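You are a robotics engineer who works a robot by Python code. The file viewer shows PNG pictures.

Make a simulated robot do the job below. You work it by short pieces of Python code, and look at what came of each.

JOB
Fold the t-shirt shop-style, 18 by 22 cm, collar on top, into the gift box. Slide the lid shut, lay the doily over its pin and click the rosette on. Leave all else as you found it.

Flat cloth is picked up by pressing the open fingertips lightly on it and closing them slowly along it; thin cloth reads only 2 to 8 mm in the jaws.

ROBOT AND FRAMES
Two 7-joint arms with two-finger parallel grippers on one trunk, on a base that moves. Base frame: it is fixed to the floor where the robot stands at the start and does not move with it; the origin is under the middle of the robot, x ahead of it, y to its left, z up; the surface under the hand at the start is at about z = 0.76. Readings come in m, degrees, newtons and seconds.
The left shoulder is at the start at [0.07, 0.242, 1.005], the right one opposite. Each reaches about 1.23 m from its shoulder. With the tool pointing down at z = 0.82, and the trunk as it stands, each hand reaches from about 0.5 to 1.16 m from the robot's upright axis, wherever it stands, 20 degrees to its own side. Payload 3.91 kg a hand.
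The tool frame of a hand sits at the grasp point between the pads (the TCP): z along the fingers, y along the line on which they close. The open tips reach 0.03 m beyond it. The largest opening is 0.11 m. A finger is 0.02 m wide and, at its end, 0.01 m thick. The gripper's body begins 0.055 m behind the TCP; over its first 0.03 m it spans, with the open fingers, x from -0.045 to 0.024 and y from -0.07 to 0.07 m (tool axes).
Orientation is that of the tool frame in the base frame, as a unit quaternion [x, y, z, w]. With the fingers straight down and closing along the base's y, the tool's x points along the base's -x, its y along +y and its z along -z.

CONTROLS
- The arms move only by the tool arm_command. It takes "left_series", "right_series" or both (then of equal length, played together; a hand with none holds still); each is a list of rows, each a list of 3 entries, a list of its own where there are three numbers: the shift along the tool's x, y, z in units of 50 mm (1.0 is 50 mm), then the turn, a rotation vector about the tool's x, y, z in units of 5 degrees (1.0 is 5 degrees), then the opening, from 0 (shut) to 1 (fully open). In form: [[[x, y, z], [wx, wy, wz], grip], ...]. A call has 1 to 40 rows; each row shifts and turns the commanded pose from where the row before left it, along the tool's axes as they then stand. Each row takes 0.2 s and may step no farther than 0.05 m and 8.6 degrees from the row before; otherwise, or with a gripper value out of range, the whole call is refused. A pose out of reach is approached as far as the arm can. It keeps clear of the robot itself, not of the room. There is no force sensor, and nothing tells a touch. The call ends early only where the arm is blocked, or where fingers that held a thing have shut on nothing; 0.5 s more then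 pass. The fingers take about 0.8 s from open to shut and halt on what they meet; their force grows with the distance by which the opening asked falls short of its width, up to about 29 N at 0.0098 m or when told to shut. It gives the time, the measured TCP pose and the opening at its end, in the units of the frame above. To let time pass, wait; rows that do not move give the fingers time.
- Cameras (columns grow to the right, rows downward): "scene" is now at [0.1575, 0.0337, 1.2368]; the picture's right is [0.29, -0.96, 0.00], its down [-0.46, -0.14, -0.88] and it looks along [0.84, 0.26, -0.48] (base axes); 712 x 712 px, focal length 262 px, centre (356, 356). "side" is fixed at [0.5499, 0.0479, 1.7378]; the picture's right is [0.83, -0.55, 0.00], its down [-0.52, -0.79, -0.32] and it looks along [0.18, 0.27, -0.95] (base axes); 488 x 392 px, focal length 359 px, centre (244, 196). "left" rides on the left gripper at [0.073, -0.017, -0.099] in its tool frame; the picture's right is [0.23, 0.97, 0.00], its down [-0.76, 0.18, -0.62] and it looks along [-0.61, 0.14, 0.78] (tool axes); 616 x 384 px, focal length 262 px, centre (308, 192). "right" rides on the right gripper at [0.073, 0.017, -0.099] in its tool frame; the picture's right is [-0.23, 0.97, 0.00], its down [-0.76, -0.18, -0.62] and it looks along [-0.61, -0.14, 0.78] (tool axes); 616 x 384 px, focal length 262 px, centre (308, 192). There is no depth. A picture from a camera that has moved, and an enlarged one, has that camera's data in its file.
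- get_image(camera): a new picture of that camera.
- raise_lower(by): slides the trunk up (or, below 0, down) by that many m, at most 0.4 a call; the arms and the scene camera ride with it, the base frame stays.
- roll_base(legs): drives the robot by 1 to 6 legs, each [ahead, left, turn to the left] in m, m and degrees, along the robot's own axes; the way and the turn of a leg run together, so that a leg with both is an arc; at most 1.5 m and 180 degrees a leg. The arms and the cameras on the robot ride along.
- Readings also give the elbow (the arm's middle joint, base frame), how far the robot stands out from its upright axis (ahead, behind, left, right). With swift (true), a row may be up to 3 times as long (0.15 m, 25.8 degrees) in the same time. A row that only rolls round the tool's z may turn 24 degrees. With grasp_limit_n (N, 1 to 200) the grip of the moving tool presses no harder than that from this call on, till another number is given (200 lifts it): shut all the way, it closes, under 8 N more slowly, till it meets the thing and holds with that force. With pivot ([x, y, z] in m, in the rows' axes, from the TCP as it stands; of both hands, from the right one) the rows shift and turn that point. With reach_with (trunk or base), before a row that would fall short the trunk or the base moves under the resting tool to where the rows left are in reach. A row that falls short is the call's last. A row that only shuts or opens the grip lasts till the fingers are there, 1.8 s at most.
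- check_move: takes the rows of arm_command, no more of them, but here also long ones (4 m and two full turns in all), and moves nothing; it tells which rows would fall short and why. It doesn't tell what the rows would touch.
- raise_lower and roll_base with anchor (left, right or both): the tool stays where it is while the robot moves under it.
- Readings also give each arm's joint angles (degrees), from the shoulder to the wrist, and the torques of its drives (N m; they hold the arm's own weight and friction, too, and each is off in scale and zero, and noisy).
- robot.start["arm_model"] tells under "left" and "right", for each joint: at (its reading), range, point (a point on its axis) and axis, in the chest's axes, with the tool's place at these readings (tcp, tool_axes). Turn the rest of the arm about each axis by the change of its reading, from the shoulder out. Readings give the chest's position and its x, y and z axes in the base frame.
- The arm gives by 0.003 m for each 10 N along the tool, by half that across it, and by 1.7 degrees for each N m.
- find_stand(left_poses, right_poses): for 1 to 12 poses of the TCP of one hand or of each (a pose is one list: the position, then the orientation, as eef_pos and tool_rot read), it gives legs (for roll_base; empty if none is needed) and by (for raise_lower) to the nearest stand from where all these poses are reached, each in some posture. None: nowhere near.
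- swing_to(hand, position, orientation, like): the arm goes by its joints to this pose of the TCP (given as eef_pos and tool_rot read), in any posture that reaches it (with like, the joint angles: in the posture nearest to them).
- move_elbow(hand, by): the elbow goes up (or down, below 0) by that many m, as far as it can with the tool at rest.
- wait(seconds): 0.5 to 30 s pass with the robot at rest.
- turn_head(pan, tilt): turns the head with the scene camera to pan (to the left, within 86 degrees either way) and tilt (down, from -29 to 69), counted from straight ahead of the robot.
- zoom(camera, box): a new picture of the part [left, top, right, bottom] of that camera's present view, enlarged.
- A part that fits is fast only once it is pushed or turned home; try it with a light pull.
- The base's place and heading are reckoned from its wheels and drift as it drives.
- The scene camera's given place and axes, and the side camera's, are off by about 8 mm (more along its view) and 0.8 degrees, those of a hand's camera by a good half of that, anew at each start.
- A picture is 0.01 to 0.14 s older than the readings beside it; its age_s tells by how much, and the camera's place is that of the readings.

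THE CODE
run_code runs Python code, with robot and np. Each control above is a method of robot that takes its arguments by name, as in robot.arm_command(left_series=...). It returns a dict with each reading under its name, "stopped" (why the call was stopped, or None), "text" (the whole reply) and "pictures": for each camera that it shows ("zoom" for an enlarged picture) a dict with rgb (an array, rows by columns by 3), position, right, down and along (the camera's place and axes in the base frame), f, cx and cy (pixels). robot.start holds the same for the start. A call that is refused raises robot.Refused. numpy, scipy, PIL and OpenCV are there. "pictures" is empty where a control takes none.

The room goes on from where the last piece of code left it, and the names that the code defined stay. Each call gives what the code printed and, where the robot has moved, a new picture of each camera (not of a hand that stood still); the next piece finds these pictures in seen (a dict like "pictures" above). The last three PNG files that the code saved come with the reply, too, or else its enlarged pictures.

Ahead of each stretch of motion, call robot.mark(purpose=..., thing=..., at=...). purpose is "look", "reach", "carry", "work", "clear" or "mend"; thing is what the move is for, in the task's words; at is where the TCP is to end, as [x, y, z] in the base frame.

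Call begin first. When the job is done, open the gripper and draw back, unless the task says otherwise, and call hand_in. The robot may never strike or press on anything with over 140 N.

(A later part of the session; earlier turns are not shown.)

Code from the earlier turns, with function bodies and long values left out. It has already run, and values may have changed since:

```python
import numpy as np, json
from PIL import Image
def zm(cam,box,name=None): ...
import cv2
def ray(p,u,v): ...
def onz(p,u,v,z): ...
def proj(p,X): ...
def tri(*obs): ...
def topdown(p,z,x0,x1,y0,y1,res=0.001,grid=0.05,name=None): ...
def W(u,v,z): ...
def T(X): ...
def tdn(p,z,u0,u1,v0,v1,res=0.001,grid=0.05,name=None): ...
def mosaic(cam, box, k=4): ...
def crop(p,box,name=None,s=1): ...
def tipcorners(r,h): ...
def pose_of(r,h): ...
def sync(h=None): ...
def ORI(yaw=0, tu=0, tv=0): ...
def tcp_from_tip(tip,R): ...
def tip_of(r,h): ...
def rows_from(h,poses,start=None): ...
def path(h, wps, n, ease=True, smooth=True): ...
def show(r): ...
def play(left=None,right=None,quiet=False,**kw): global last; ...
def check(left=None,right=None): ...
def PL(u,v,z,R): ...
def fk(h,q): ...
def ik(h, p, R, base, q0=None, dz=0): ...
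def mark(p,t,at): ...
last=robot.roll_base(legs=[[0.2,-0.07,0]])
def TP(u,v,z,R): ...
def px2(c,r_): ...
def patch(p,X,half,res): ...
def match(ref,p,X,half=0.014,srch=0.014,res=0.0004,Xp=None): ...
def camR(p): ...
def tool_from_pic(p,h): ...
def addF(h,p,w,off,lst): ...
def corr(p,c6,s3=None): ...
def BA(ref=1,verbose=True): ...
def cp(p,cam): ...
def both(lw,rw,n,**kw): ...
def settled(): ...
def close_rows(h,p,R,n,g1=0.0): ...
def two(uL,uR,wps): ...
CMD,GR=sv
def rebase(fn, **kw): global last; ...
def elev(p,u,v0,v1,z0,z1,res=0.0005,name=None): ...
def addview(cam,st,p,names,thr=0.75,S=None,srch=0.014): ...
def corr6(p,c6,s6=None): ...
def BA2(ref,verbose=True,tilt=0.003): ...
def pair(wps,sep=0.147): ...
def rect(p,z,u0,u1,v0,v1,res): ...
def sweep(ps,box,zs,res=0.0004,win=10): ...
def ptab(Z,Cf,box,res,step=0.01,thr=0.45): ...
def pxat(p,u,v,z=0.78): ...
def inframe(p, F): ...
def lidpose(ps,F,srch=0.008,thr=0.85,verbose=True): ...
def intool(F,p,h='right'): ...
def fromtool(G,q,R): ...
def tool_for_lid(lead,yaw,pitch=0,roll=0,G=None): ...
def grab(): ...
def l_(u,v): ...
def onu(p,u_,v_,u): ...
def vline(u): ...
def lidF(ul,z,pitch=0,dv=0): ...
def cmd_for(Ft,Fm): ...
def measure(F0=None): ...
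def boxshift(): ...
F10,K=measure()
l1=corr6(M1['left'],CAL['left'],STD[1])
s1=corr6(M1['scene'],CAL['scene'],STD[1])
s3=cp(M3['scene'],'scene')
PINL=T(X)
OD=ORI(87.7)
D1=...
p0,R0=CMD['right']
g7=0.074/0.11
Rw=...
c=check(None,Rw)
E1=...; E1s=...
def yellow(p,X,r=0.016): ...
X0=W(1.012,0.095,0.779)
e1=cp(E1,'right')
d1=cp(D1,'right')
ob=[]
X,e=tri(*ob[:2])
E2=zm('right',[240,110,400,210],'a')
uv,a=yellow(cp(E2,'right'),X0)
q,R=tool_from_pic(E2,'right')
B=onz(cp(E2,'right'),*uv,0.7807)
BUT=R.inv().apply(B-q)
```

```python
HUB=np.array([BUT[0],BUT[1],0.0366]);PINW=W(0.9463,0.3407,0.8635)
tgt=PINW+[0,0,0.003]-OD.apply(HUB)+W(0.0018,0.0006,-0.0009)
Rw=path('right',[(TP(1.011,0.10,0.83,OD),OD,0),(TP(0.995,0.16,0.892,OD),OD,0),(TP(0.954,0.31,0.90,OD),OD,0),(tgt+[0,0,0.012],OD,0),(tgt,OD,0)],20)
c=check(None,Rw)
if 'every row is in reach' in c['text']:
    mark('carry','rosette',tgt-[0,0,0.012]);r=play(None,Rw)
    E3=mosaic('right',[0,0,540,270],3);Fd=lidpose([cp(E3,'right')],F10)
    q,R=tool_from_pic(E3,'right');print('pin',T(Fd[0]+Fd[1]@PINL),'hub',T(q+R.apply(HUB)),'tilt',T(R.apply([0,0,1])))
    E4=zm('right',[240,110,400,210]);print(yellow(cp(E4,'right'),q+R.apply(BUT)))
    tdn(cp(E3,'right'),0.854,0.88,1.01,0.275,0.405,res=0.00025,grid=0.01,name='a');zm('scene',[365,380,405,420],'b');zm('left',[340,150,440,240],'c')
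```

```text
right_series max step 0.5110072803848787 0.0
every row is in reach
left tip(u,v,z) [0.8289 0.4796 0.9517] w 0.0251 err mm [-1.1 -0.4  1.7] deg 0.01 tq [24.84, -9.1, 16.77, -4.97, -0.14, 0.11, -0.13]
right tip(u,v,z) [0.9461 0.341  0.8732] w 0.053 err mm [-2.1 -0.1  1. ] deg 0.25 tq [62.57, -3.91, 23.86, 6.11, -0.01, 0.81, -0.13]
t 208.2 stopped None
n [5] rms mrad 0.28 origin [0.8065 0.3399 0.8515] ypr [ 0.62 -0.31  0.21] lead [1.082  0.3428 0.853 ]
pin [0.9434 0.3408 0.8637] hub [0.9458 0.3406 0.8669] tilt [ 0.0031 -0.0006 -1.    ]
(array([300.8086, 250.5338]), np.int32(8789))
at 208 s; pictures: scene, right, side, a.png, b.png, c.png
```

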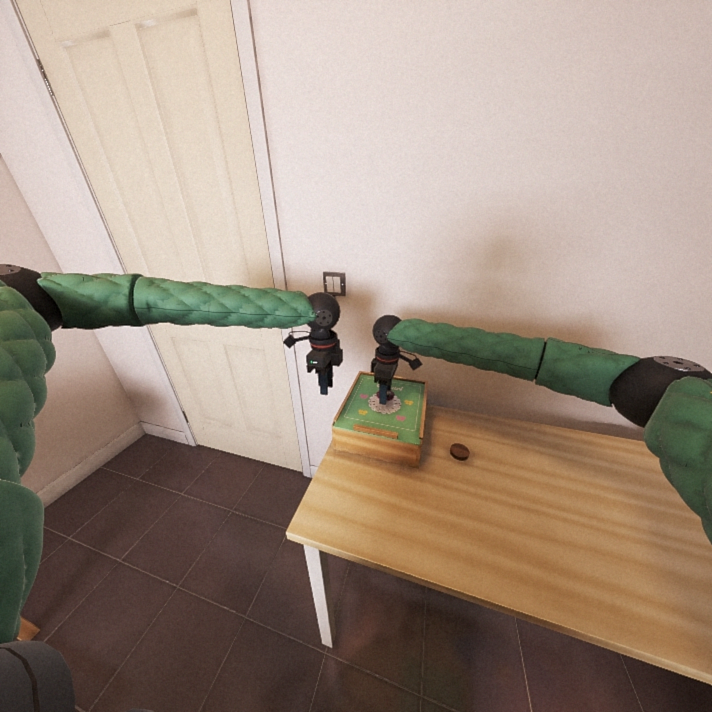

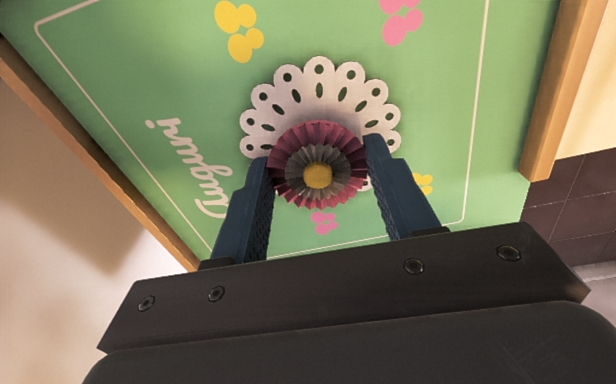

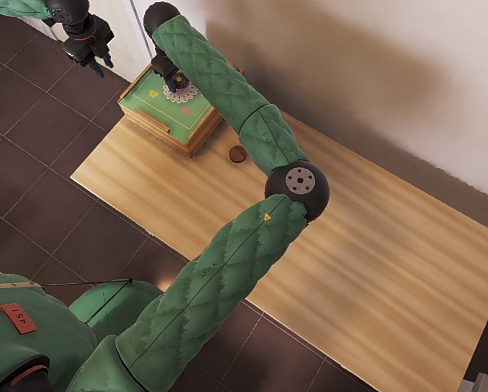

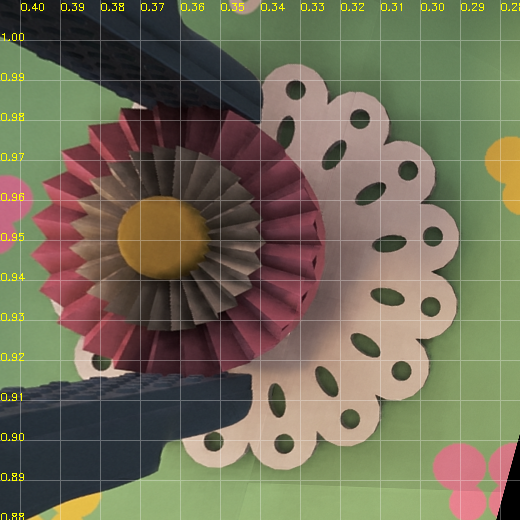

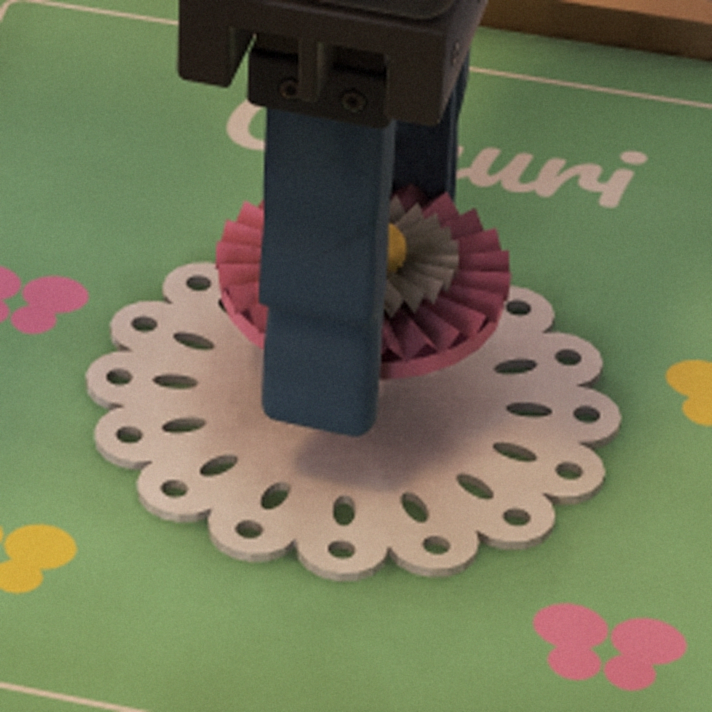

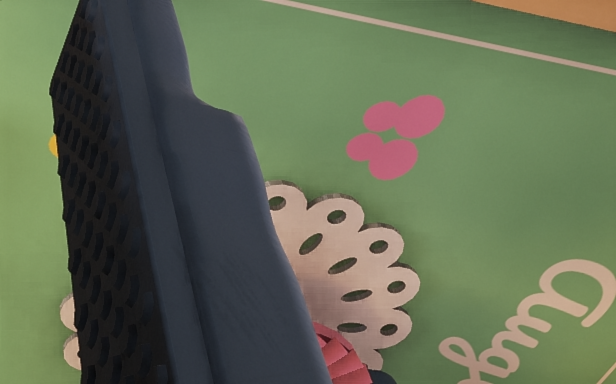

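```python
print(last['robot x, y, heading'],last['chest position'])
Ks={'side':mosaic('side',[110,25,250,165],5),'left':mosaic('left',[280,100,560,280],3),'scene':mosaic('scene',[325,365,435,450],6)}
for k in('side','left'):
    print(k,'before',end=' ');lidpose([cp(K[k],k)],F10);print(k,'now',end=' ');lidpose([cp(Ks[k],k)],F10)
boxshift()
zm('left',[245,75,325,125],'a');tdn(cp(Ks['side'],'side'),0.8525,0.79,1.11,0.21,0.47,res=0.0004,grid=0.02,name='b');
```

```text
[0.0542, 0.2407, 23.0] [0.0624, 0.2502, 1.1335]
side before n [5] rms mrad 0.02 origin [0.8073 0.338  0.8549] ypr [ 0.27 -0.36 -0.37] lead [1.0828 0.3393 0.8566]
side now n [2] rms mrad 0.0 origin [0.8069 0.3395 0.8515] ypr [ 0.6  -0.1   0.13] lead [1.0824 0.3424 0.8519]
left before Traceback (most recent call last):
  File "code88", line 5, in <module>
    print(k,'before',end=' ');lidpose([cp(K[k],k)],F10);print(k,'now',end=' ');lidpose([cp(Ks[k],k)],F10)
                              ~~~~~~~^^^^^^^^^^^^^^^^^^
  File "code64", line 24, in lidpose
    s=least_squares(f,np.zeros(6),loss='soft_l1',x_scale=0.001);x=s.x
  File "code64", line 23, in f
    return np.concatenate([(proj(ps[k],o+R@X)-uv)/ps[k]['f']*1000 for k,X,uv in ob])
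           ~~~~~~~~~~~~~~^^^^^^^^^^^^^^^^^^^^^^^^^^^^^^^^^^^^^^^^^^^^^^^^^^^^^^^^^^^
ValueError: need at least one array to concatenate
at 208 s; pictures: 774_zoom.png, 775_zoom.png, 777_zoom.png
```

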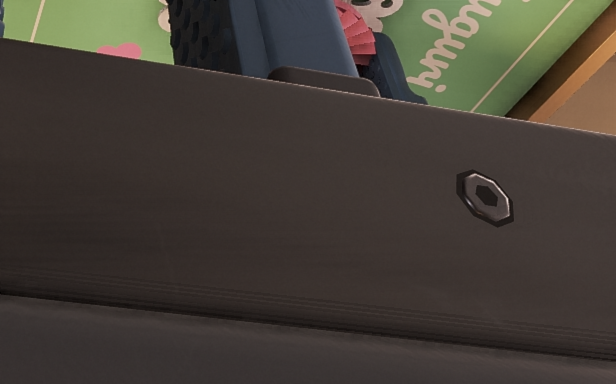

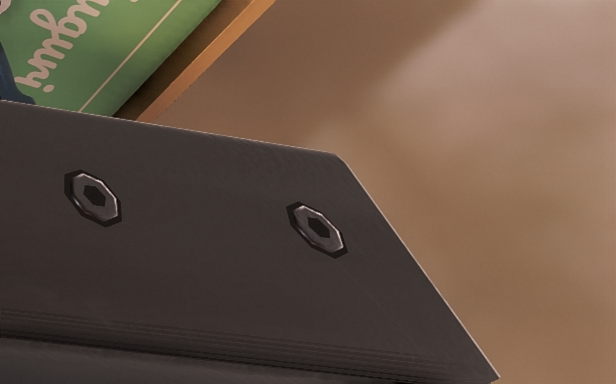

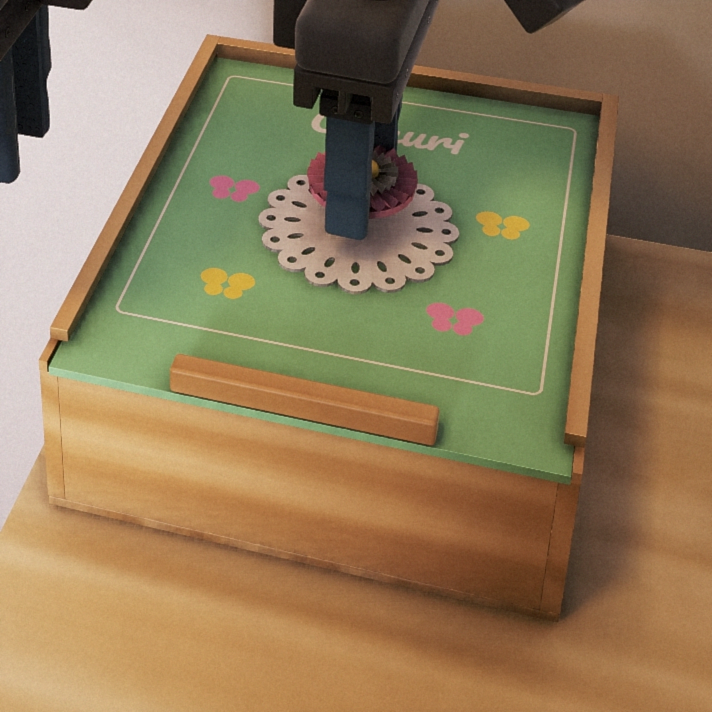

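```python
boxshift()
zm('left',[245,75,325,125],'a');tdn(cp(Ks['side'],'side'),0.8525,0.79,1.11,0.21,0.47,res=0.0004,grid=0.02,name='b');zm('left',[440,110,580,260],'c');
```

```text
box corner shifts (px of 0.6 mm) [(np.int64(20), np.int64(-3), 0.51), (np.int64(-11), np.int64(18), 0.57)]
at 208 s; pictures: a.png, b.png, c.png
```

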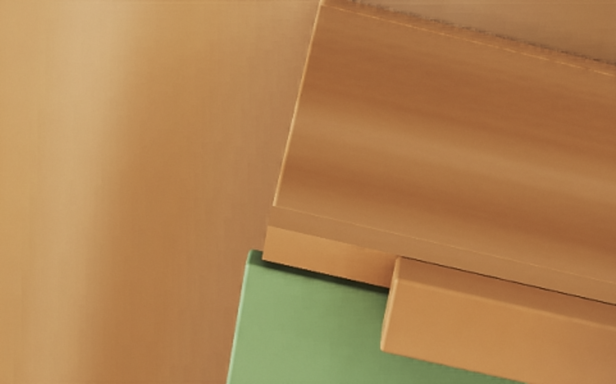

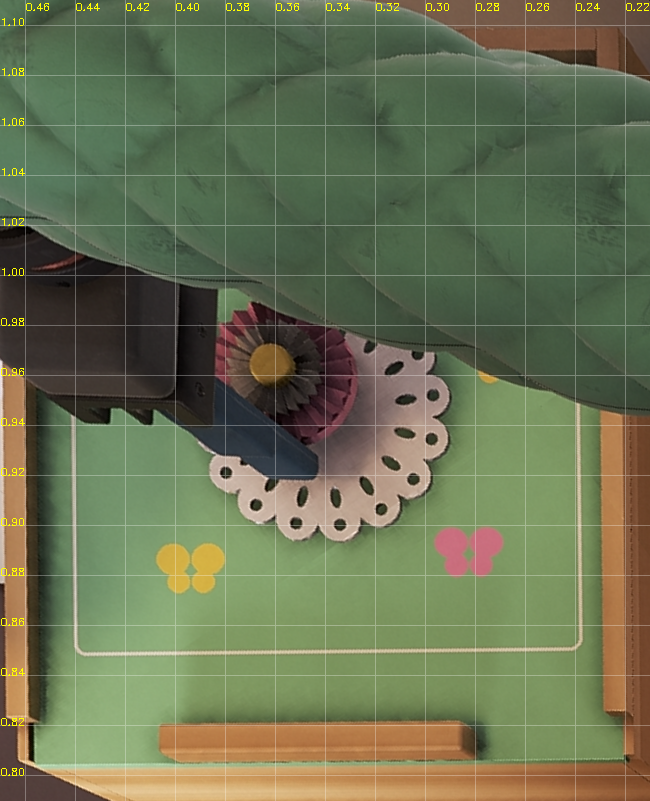

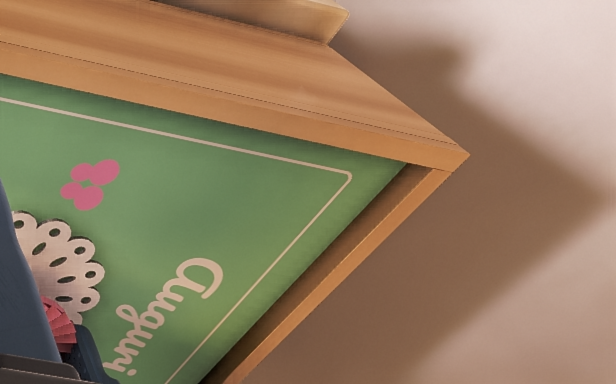

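```python
p0,R0=CMD['right']
r=play(None,[(p0+W(-0.0023,0.0002,-0.001),R0,0)],quiet=True)
def state():
    E=mosaic('right',[0,0,540,270],3);Fd=lidpose([cp(E,'right')],F10,verbose=False);q,R=tool_from_pic(E,'right')
    e=zm('right',[240,110,400,210],'a');uv,_=yellow(cp(e,'right'),q+R.apply(BUT))
    print('pin',T(Fd[0]+Fd[1]@PINL),'hub',T(q+R.apply(HUB)),'button px',uv,'give mm',np.round(T(q-CMD['right'][0])*1000,1))
    return Fd[0]+Fd[1]@PINL,q+R.apply(HUB)
pin,hub=state()
d=(pin-hub)*[1,1,0]
if np.linalg.norm(d)<0.0012:
    p0,R0=CMD['right'];mark('work','rosette',p0+[0,0,-0.012])
    r=play(None,path('right',[(p0+d+[0,0,-0.007],R0,0)],4));pin,hub=state()
```

```text
pin [0.9435 0.3407 0.8633] hub [0.9434 0.3404 0.8656] button px [300.7363 250.4623] give mm [-2.5 -1.   1. ]
left tip(u,v,z) [0.829  0.4795 0.9516] w 0.0251 err mm [-1.  -0.5  1.6] deg 0.01 tq [24.86, -9.98, 16.62, -5.58, -0.05, 0.06, -0.12]
right tip(u,v,z) [0.9441 0.3416 0.8646] w 0.0534 err mm [-1.9  0.2  0.4] deg 0.39 tq [61.59, -2.72, 22.81, 6.11, -0.12, 1.16, -0.35]
t 210.2 stopped None
pin [0.944  0.341  0.8637] hub [0.944  0.3411 0.8582] button px [300.7359 250.4507] give mm [-2.  -0.6  0.6]
at 210 s; pictures: scene, right, side, a.png
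```

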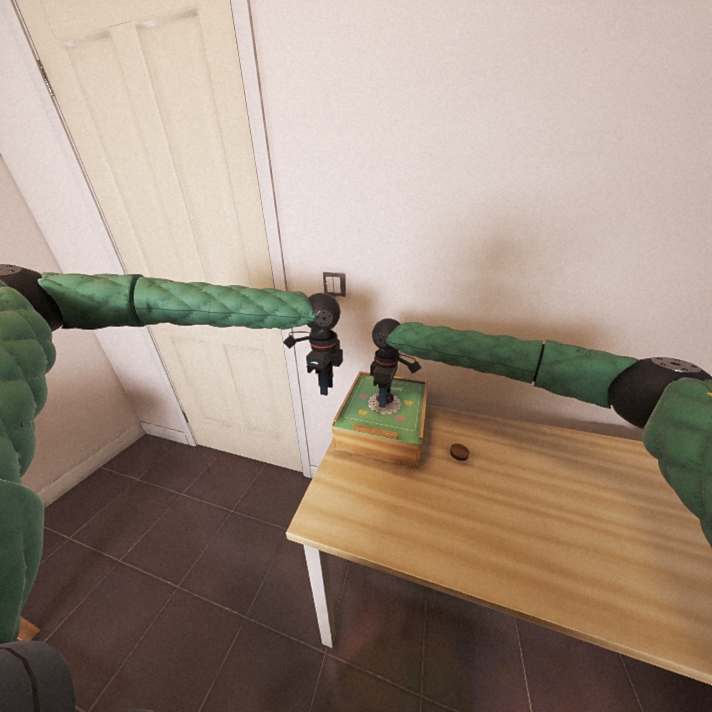

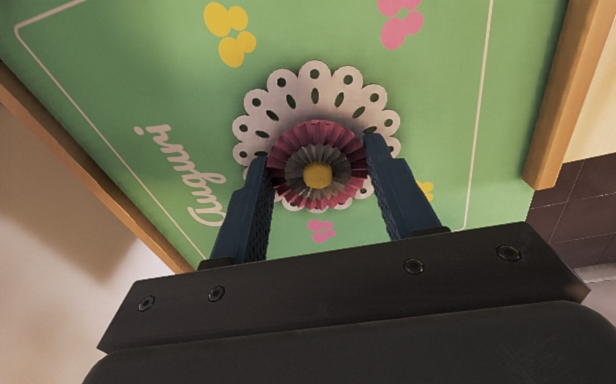

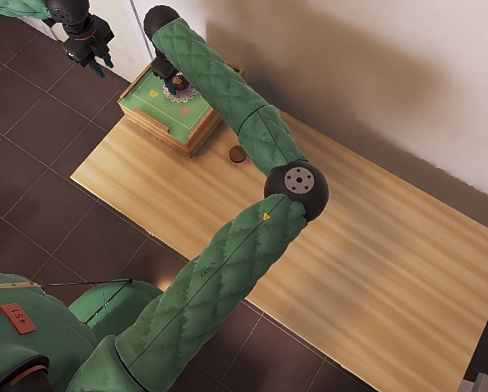

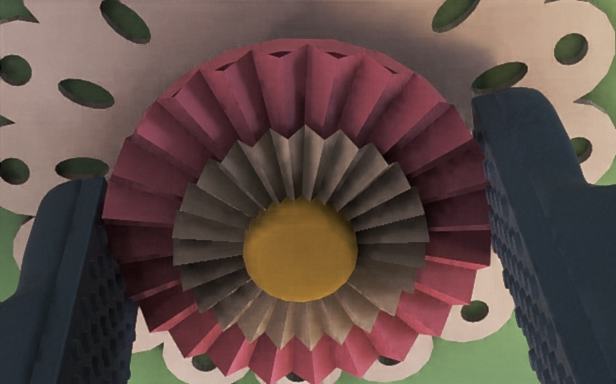

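```python
p0,R0=CMD['right']
r=play(None,path('right',[(p0+W(0.0029,0,0),R0,0)],2),quiet=True);pin,hub=state();zm('left',[245,75,325,125],'b')
p0,R0=CMD['right']
r=play(None,path('right',[(p0+W(0,0,-0.0075),R0,0)],5));pin,hub=state();zm('left',[245,75,325,125],'c');
```

```text
pin [0.9461 0.3412 0.8636] hub [0.9462 0.3411 0.8589] button px [300.8409 250.4315] give mm [-2.6 -0.6  1.3]
left tip(u,v,z) [0.8285 0.4796 0.9519] w 0.0251 err mm [-1.5 -0.4  1.9] deg 0.01 tq [24.99, -10.08, 16.69, -5.68, -0.08, 0.12, -0.13]
right tip(u,v,z) [0.9465 0.3416 0.861 ] w 0.0534 err mm [-2.6 -0.1  4.3] deg 0.34 tq [56.41, -3.67, 17.17, 3.12, -0.5, 0.78, -0.51]
t 211.9 stopped None
pin [0.9462 0.3413 0.8635] hub [0.9463 0.3412 0.8546] button px [300.8485 250.4499] give mm [-2.8 -0.7  4.5]
at 212 s; pictures: scene, right, side, b.png, a.png, c.png
```

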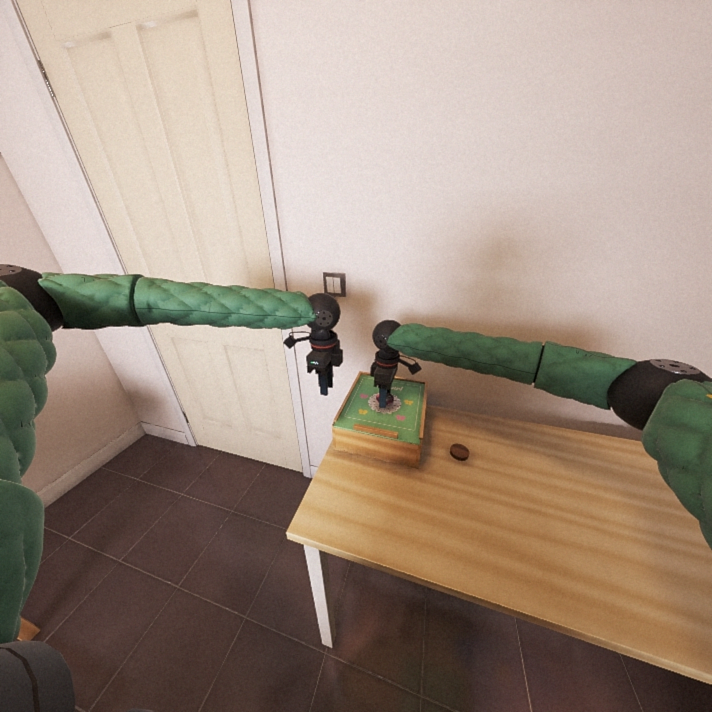

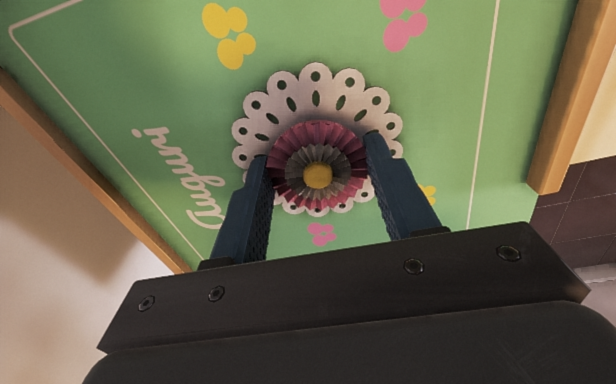

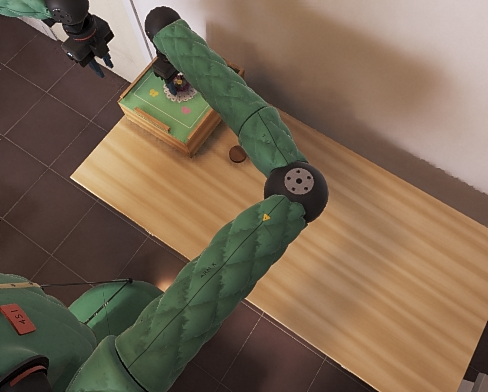

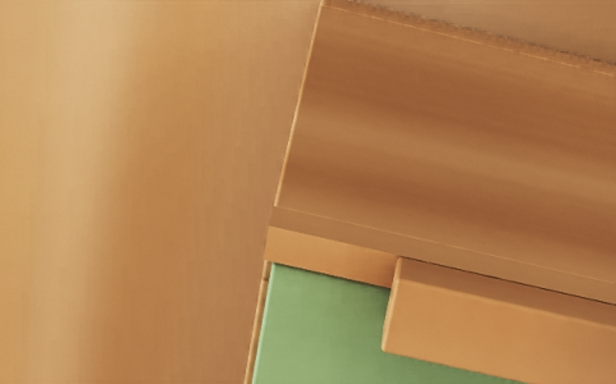

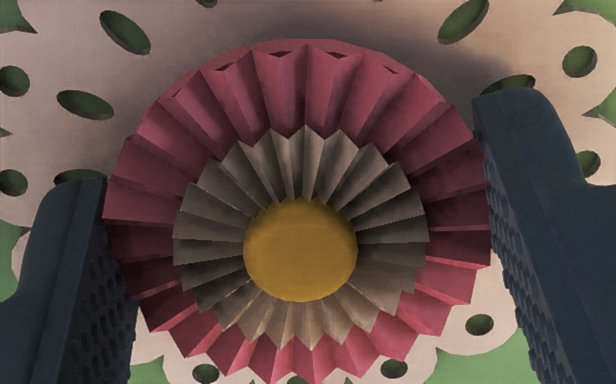

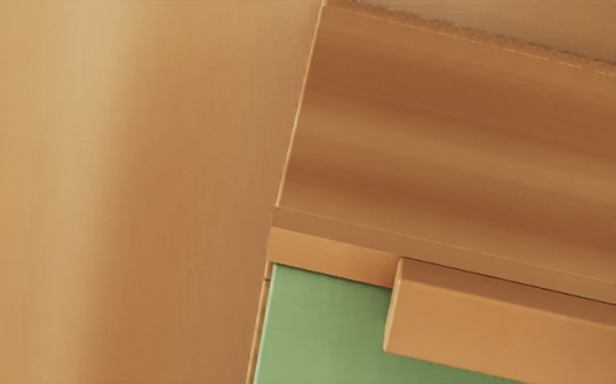

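```python
p0,R0=CMD['right']
r=play(None,path('right',[(p0+W(0,0,-0.0042),R0,0)],3));pin,hub=state()
EP=zm('right',[200,40,440,190],'b');
```

```text
left tip(u,v,z) [0.8285 0.4794 0.9519] w 0.0251 err mm [-1.5 -0.6  1.9] deg 0.01 tq [24.7, -10.27, 16.52, -5.59, -0.05, 0.14, -0.15]
right tip(u,v,z) [0.9461 0.3415 0.8601] w 0.0534 err mm [-3.  -0.1  7.6] deg 0.34 tq [50.21, -1.36, 12.97, 2.59, -0.67, 0.98, -0.39]
t 212.7 stopped None
pin [0.9463 0.3412 0.8637] hub [0.9459 0.3411 0.8537] button px [300.9086 250.4788] give mm [-3.2 -0.8  7.8]
at 213 s; pictures: scene, side, a.png, b.png
```

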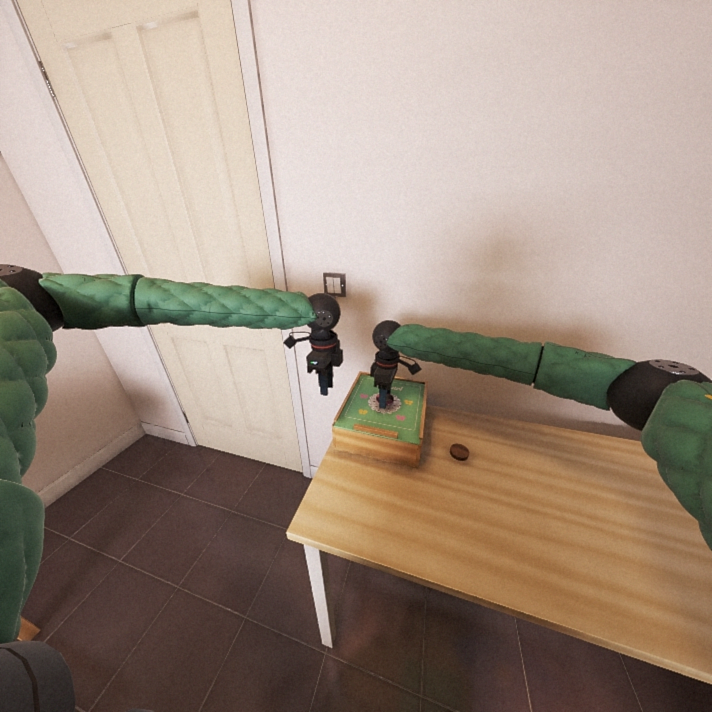

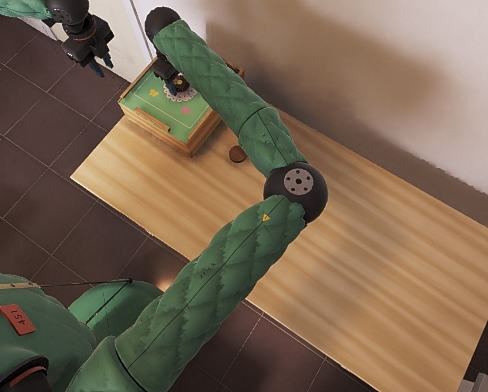

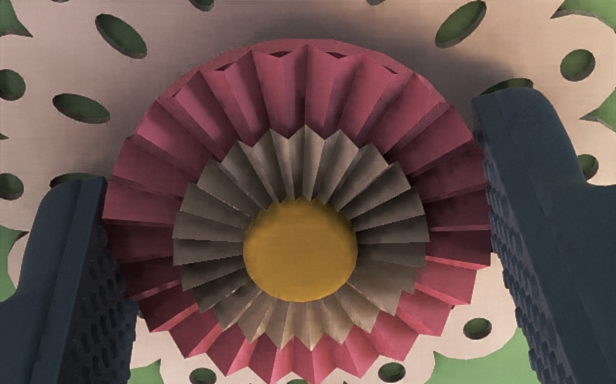

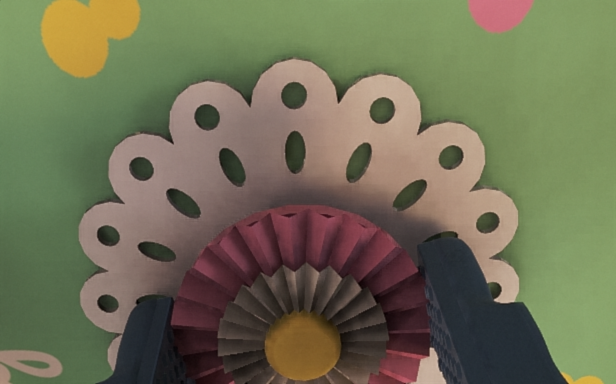

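```python
p0,R0=CMD['right'];PP=p0.copy()
r=play(None,path('right',[(p0+W(0,0,0.0100),R0,0)],5));pin,hub=state()
EQ=zm('right',[200,40,440,190],'b');zm('left',[245,75,325,125],'c')
a=EP['rgb'].astype(np.float32).sum(2);b=EQ['rgb'].astype(np.float32).sum(2)
for x,y in((294,95),(141,168),(451,157),(85,45)):
    s=cv2.matchTemplate(b[max(0,y-40):y+40,x-40:x+40],a[y-20:y+20,x-20:x+20],cv2.TM_CCOEFF_NORMED);j,i=np.unravel_index(s.argmax(),s.shape);print('doily/lid shift in hand picture',i-20,j-20,round(float(s.max()),2))
```

```text
left tip(u,v,z) [0.8291 0.4795 0.9518] w 0.0251 err mm [-0.9 -0.5  1.8] deg 0.01 tq [25.24, -9.47, 16.63, -4.72, -0.15, 0.04, -0.09]
right tip(u,v,z) [0.9464 0.3411 0.8614] w 0.0534 err mm [-2.7 -0.5 -1.1] deg 0.34 tq [68.17, -3.78, 25.38, 6.02, -0.78, 1.41, -0.36]
t 214.1 stopped None
pin [0.9467 0.3408 0.8648] hub [0.9462 0.3406 0.855 ] button px [300.8199 250.4968] give mm [-2.8 -1.1 -0.9]
doily/lid shift in hand picture 0 0 1.0
doily/lid shift in hand picture 0 0 1.0
doily/lid shift in hand picture 0 0 0.99
doily/lid shift in hand picture 0 0 0.88
at 214 s; pictures: scene, side, a.png, b.png, c.png
```

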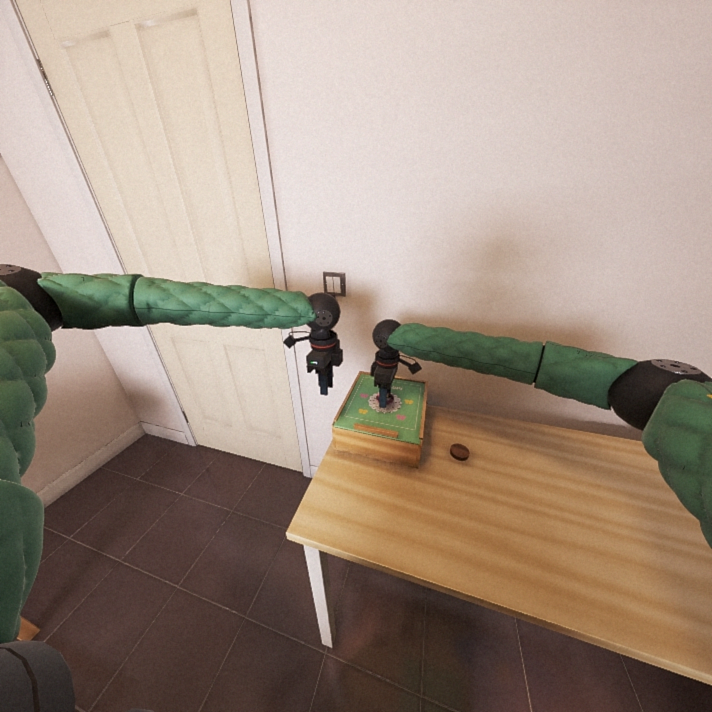

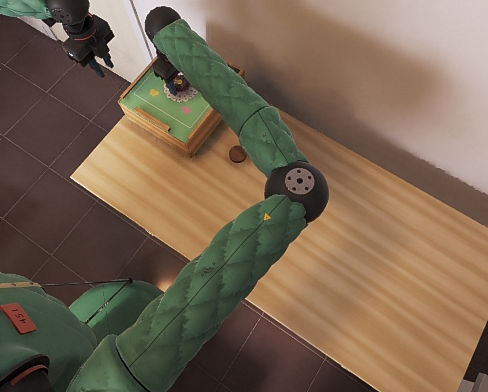

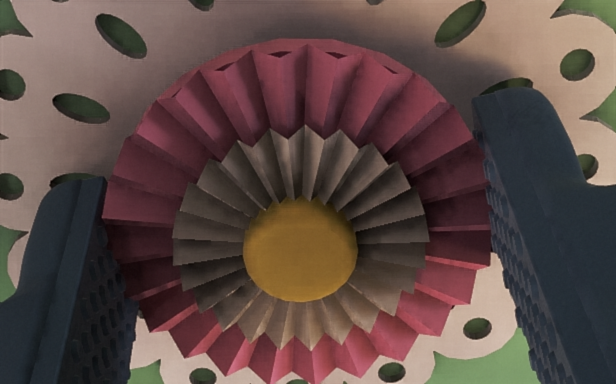

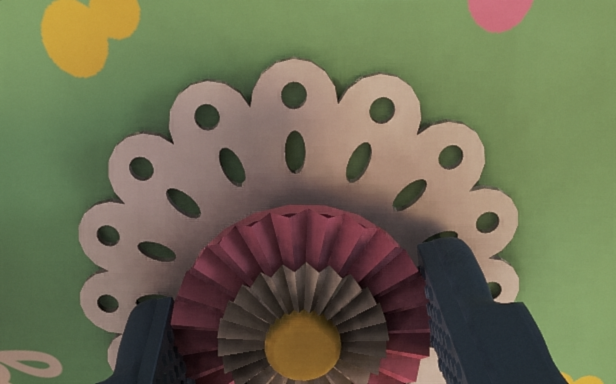

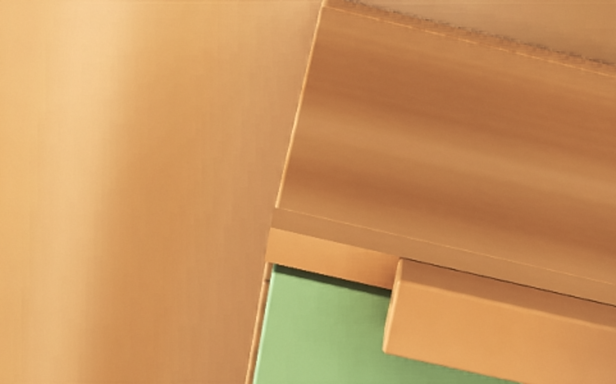

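```python
for h in ('left','right'):
    p,R=CMD[h]
    print(h, T(p), T(p+R.apply([0,0,0.03])), GR[h])
print(state())
```

```text
left [0.83 0.48 0.98] [0.83 0.48 0.95] 0.2272727272727273
right [0.9489 0.3416 0.8925] [0.9489 0.3416 0.8625] 0.0
pin [0.9467 0.3408 0.8648] hub [0.9462 0.3406 0.855 ] button px [300.8166 250.5169] give mm [-2.8 -1.1 -0.9]
(array([0.743 , 0.6784, 0.8648]), array([0.7426, 0.6781, 0.855 ]))
at 214 s; pictures: a.png
```

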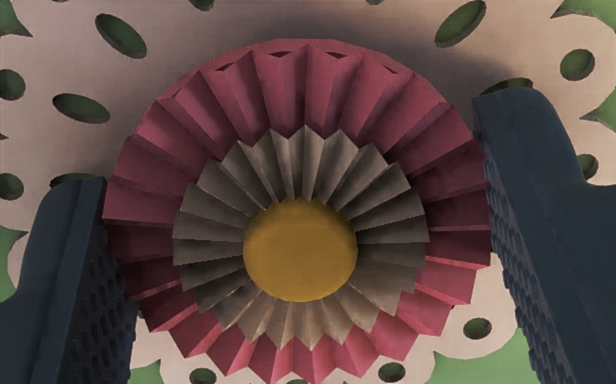

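```python
p0,R0=CMD['right']
b4=zm('left',[245,75,325,125])
pn=p0+np.array([0,0,-0.0028])
pe=pn+np.array([0,0,0.06])
mark('clear','rosette',pe)
rows=[(p0+np.array([0,0,-0.0015]),R0,0.0),(pn,R0,0.0),(pn,R0,0.72)]
CMD_save=CMD['right'];GR_save=GR['right']
CMD['right']=(pn,R0);GR['right']=0.72
up=path('right',[(pe,R0,0.85)],5)
CMD['right']=CMD_save;GR['right']=GR_save
r=play(right=rows+up)
af=zm('left',[245,75,325,125])
Image.fromarray(np.vstack([b4['rgb'],af['rgb']])).save('flush.png')
```

```text
left tip(u,v,z) [0.8289 0.4796 0.9516] w 0.0251 err mm [-1.1 -0.4  1.6] deg 0.01 tq [25.22, -9.54, 16.7, -5.11, -0.09, 0.01, -0.06]
right tip(u,v,z) [0.9464 0.3415 0.9202] w 0.0944 err mm [-2.6 -0.2  0.5] deg 0.25 tq [61.41, -1.76, 20.92, 4.33, 0.01, 0.98, -0.38]
t 216.8 stopped None
at 217 s; pictures: scene, right, side, flush.png
```

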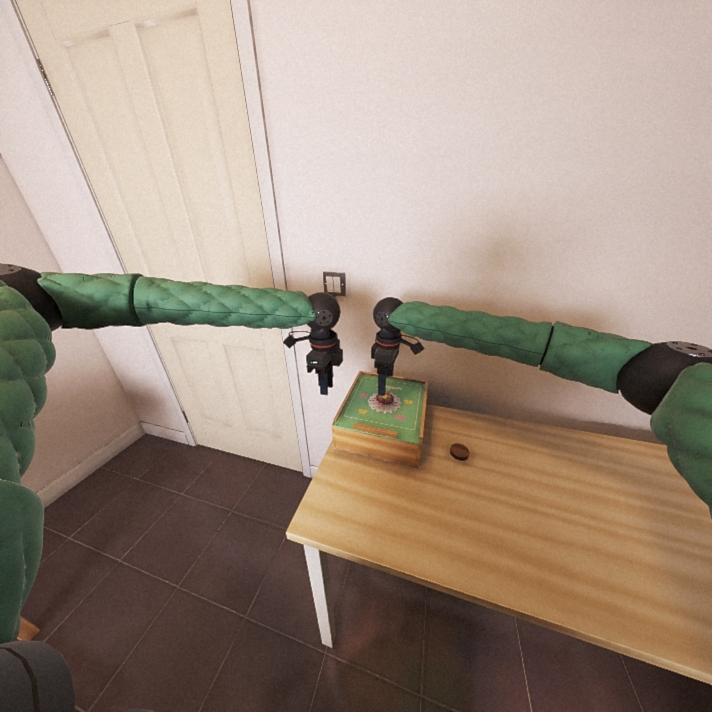

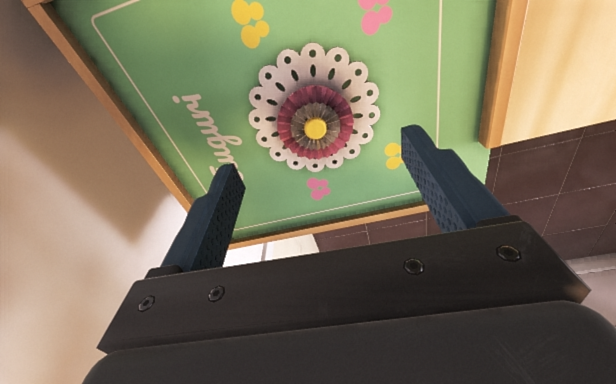

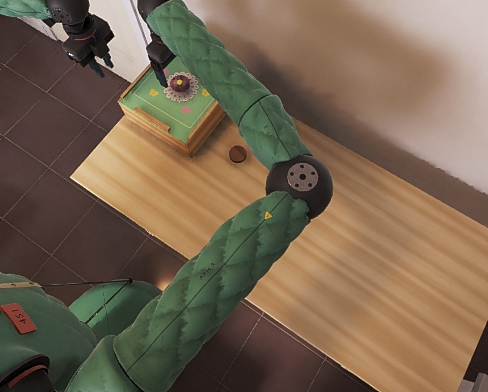

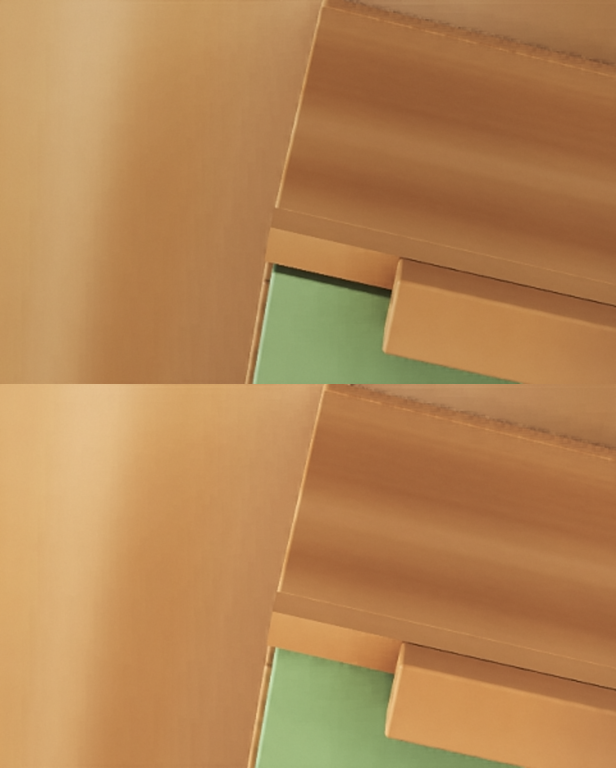

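```python
zm('right',[220,25,420,185],'a')
zm('scene',[320,355,440,475],'b')
zm('left',[180,20,616,300],'c')
```

```text
at 217 s; pictures: a.png, b.png, c.png
```

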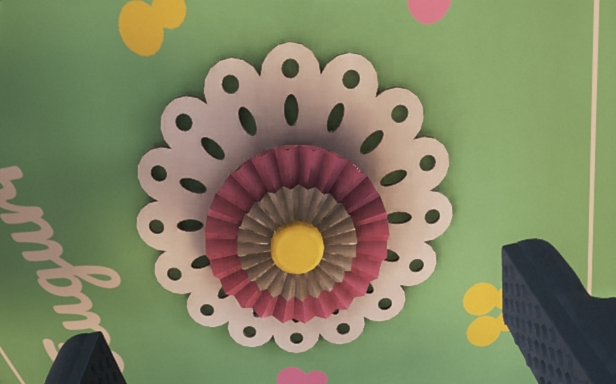

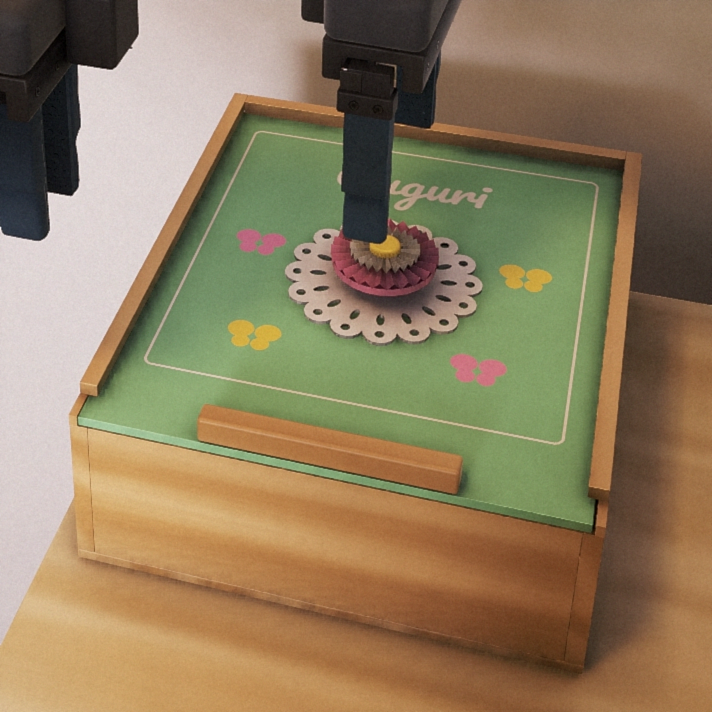

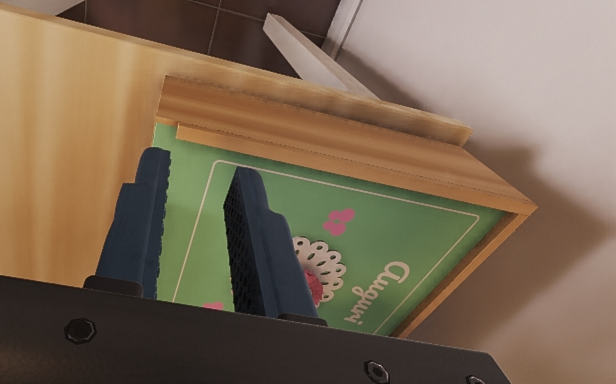

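```python
Rr=CMD['right'][1];Rl=CMD['left'][1]
pr=TP(0.82,0.16,0.98,Rr);pl=TP(0.75,0.52,0.99,Rl)
L=path('left',[(pl,Rl,1.0)],8);Rw=path('right',[(pr,Rr,1.0)],8)
c=check(L,Rw)
if 'every row is in reach' in c['text']:
    mark('clear','gift box',pr)
    r=play(L,Rw)
    zm('scene',[320,355,440,475],'b')
    zm('side',[105,40,265,175],'c')
```

```text
left_series max step 0.32295058386605147 0.0
right_series max step 0.7606144151028122 0.0
every row is in reach
left tip(u,v,z) [0.7482 0.5193 0.9922] w 0.11 err mm [-1.8 -0.7  2.2] deg 0.08 tq [20.61, -13.27, 15.98, -5.15, -0.06, 0.02, -0.07]
right tip(u,v,z) [0.8178 0.1581 0.9809] w 0.1085 err mm [-2.3 -1.9  0.9] deg 0.34 tq [54.13, -3.2, 20.72, 2.44, -0.18, 0.96, -0.47]
t 219.5 stopped None
at 220 s; pictures: scene, right, left, side, b.png, c.png
```

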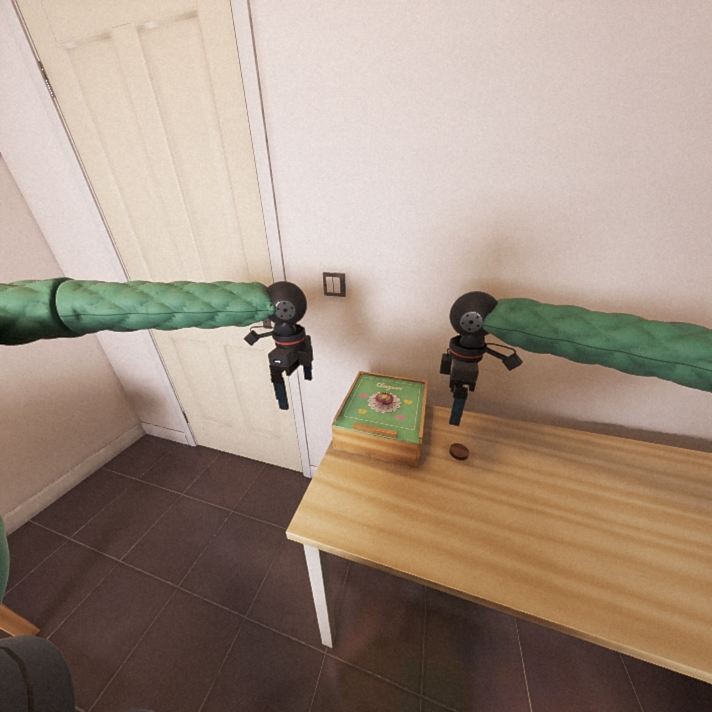

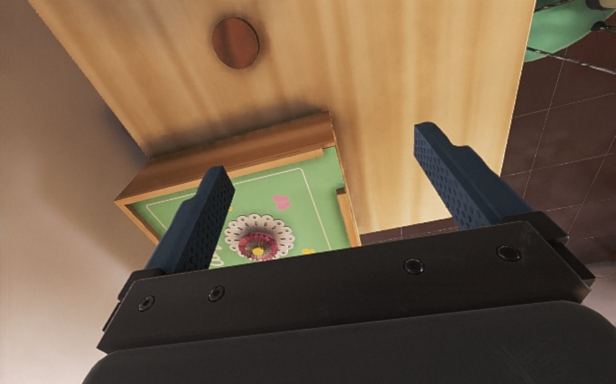

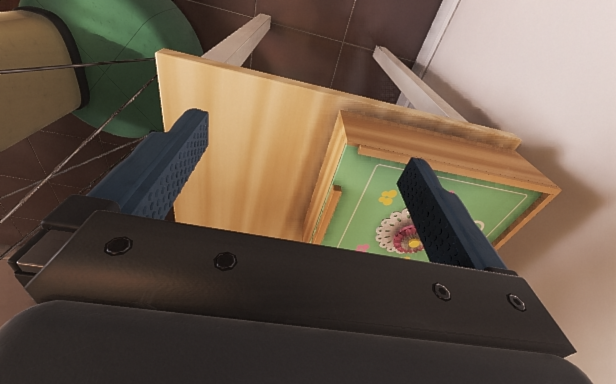

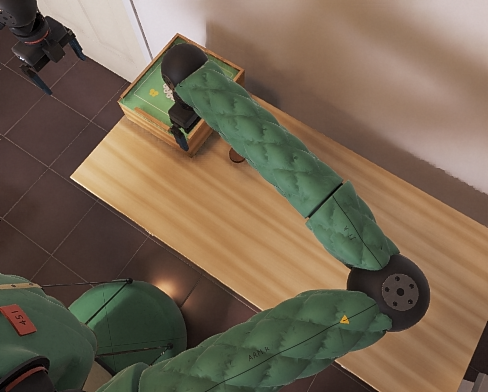

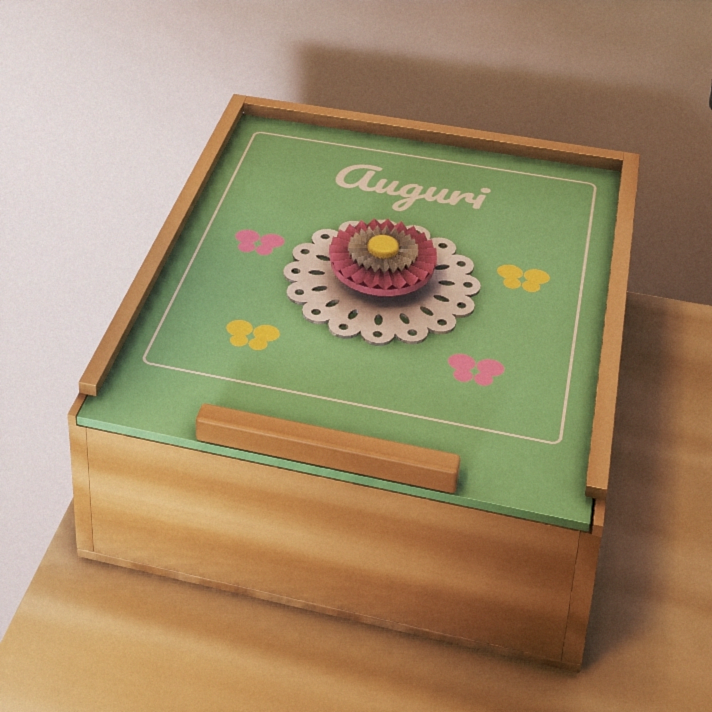

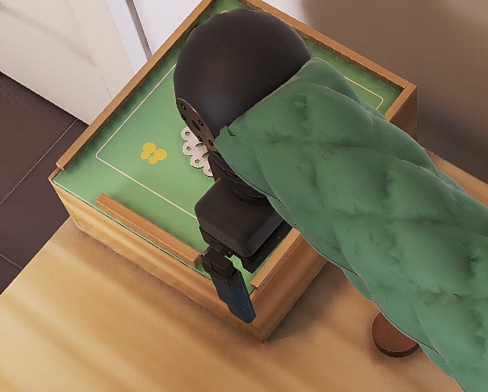

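Request:
hand_in()

```text
Handed in.
```

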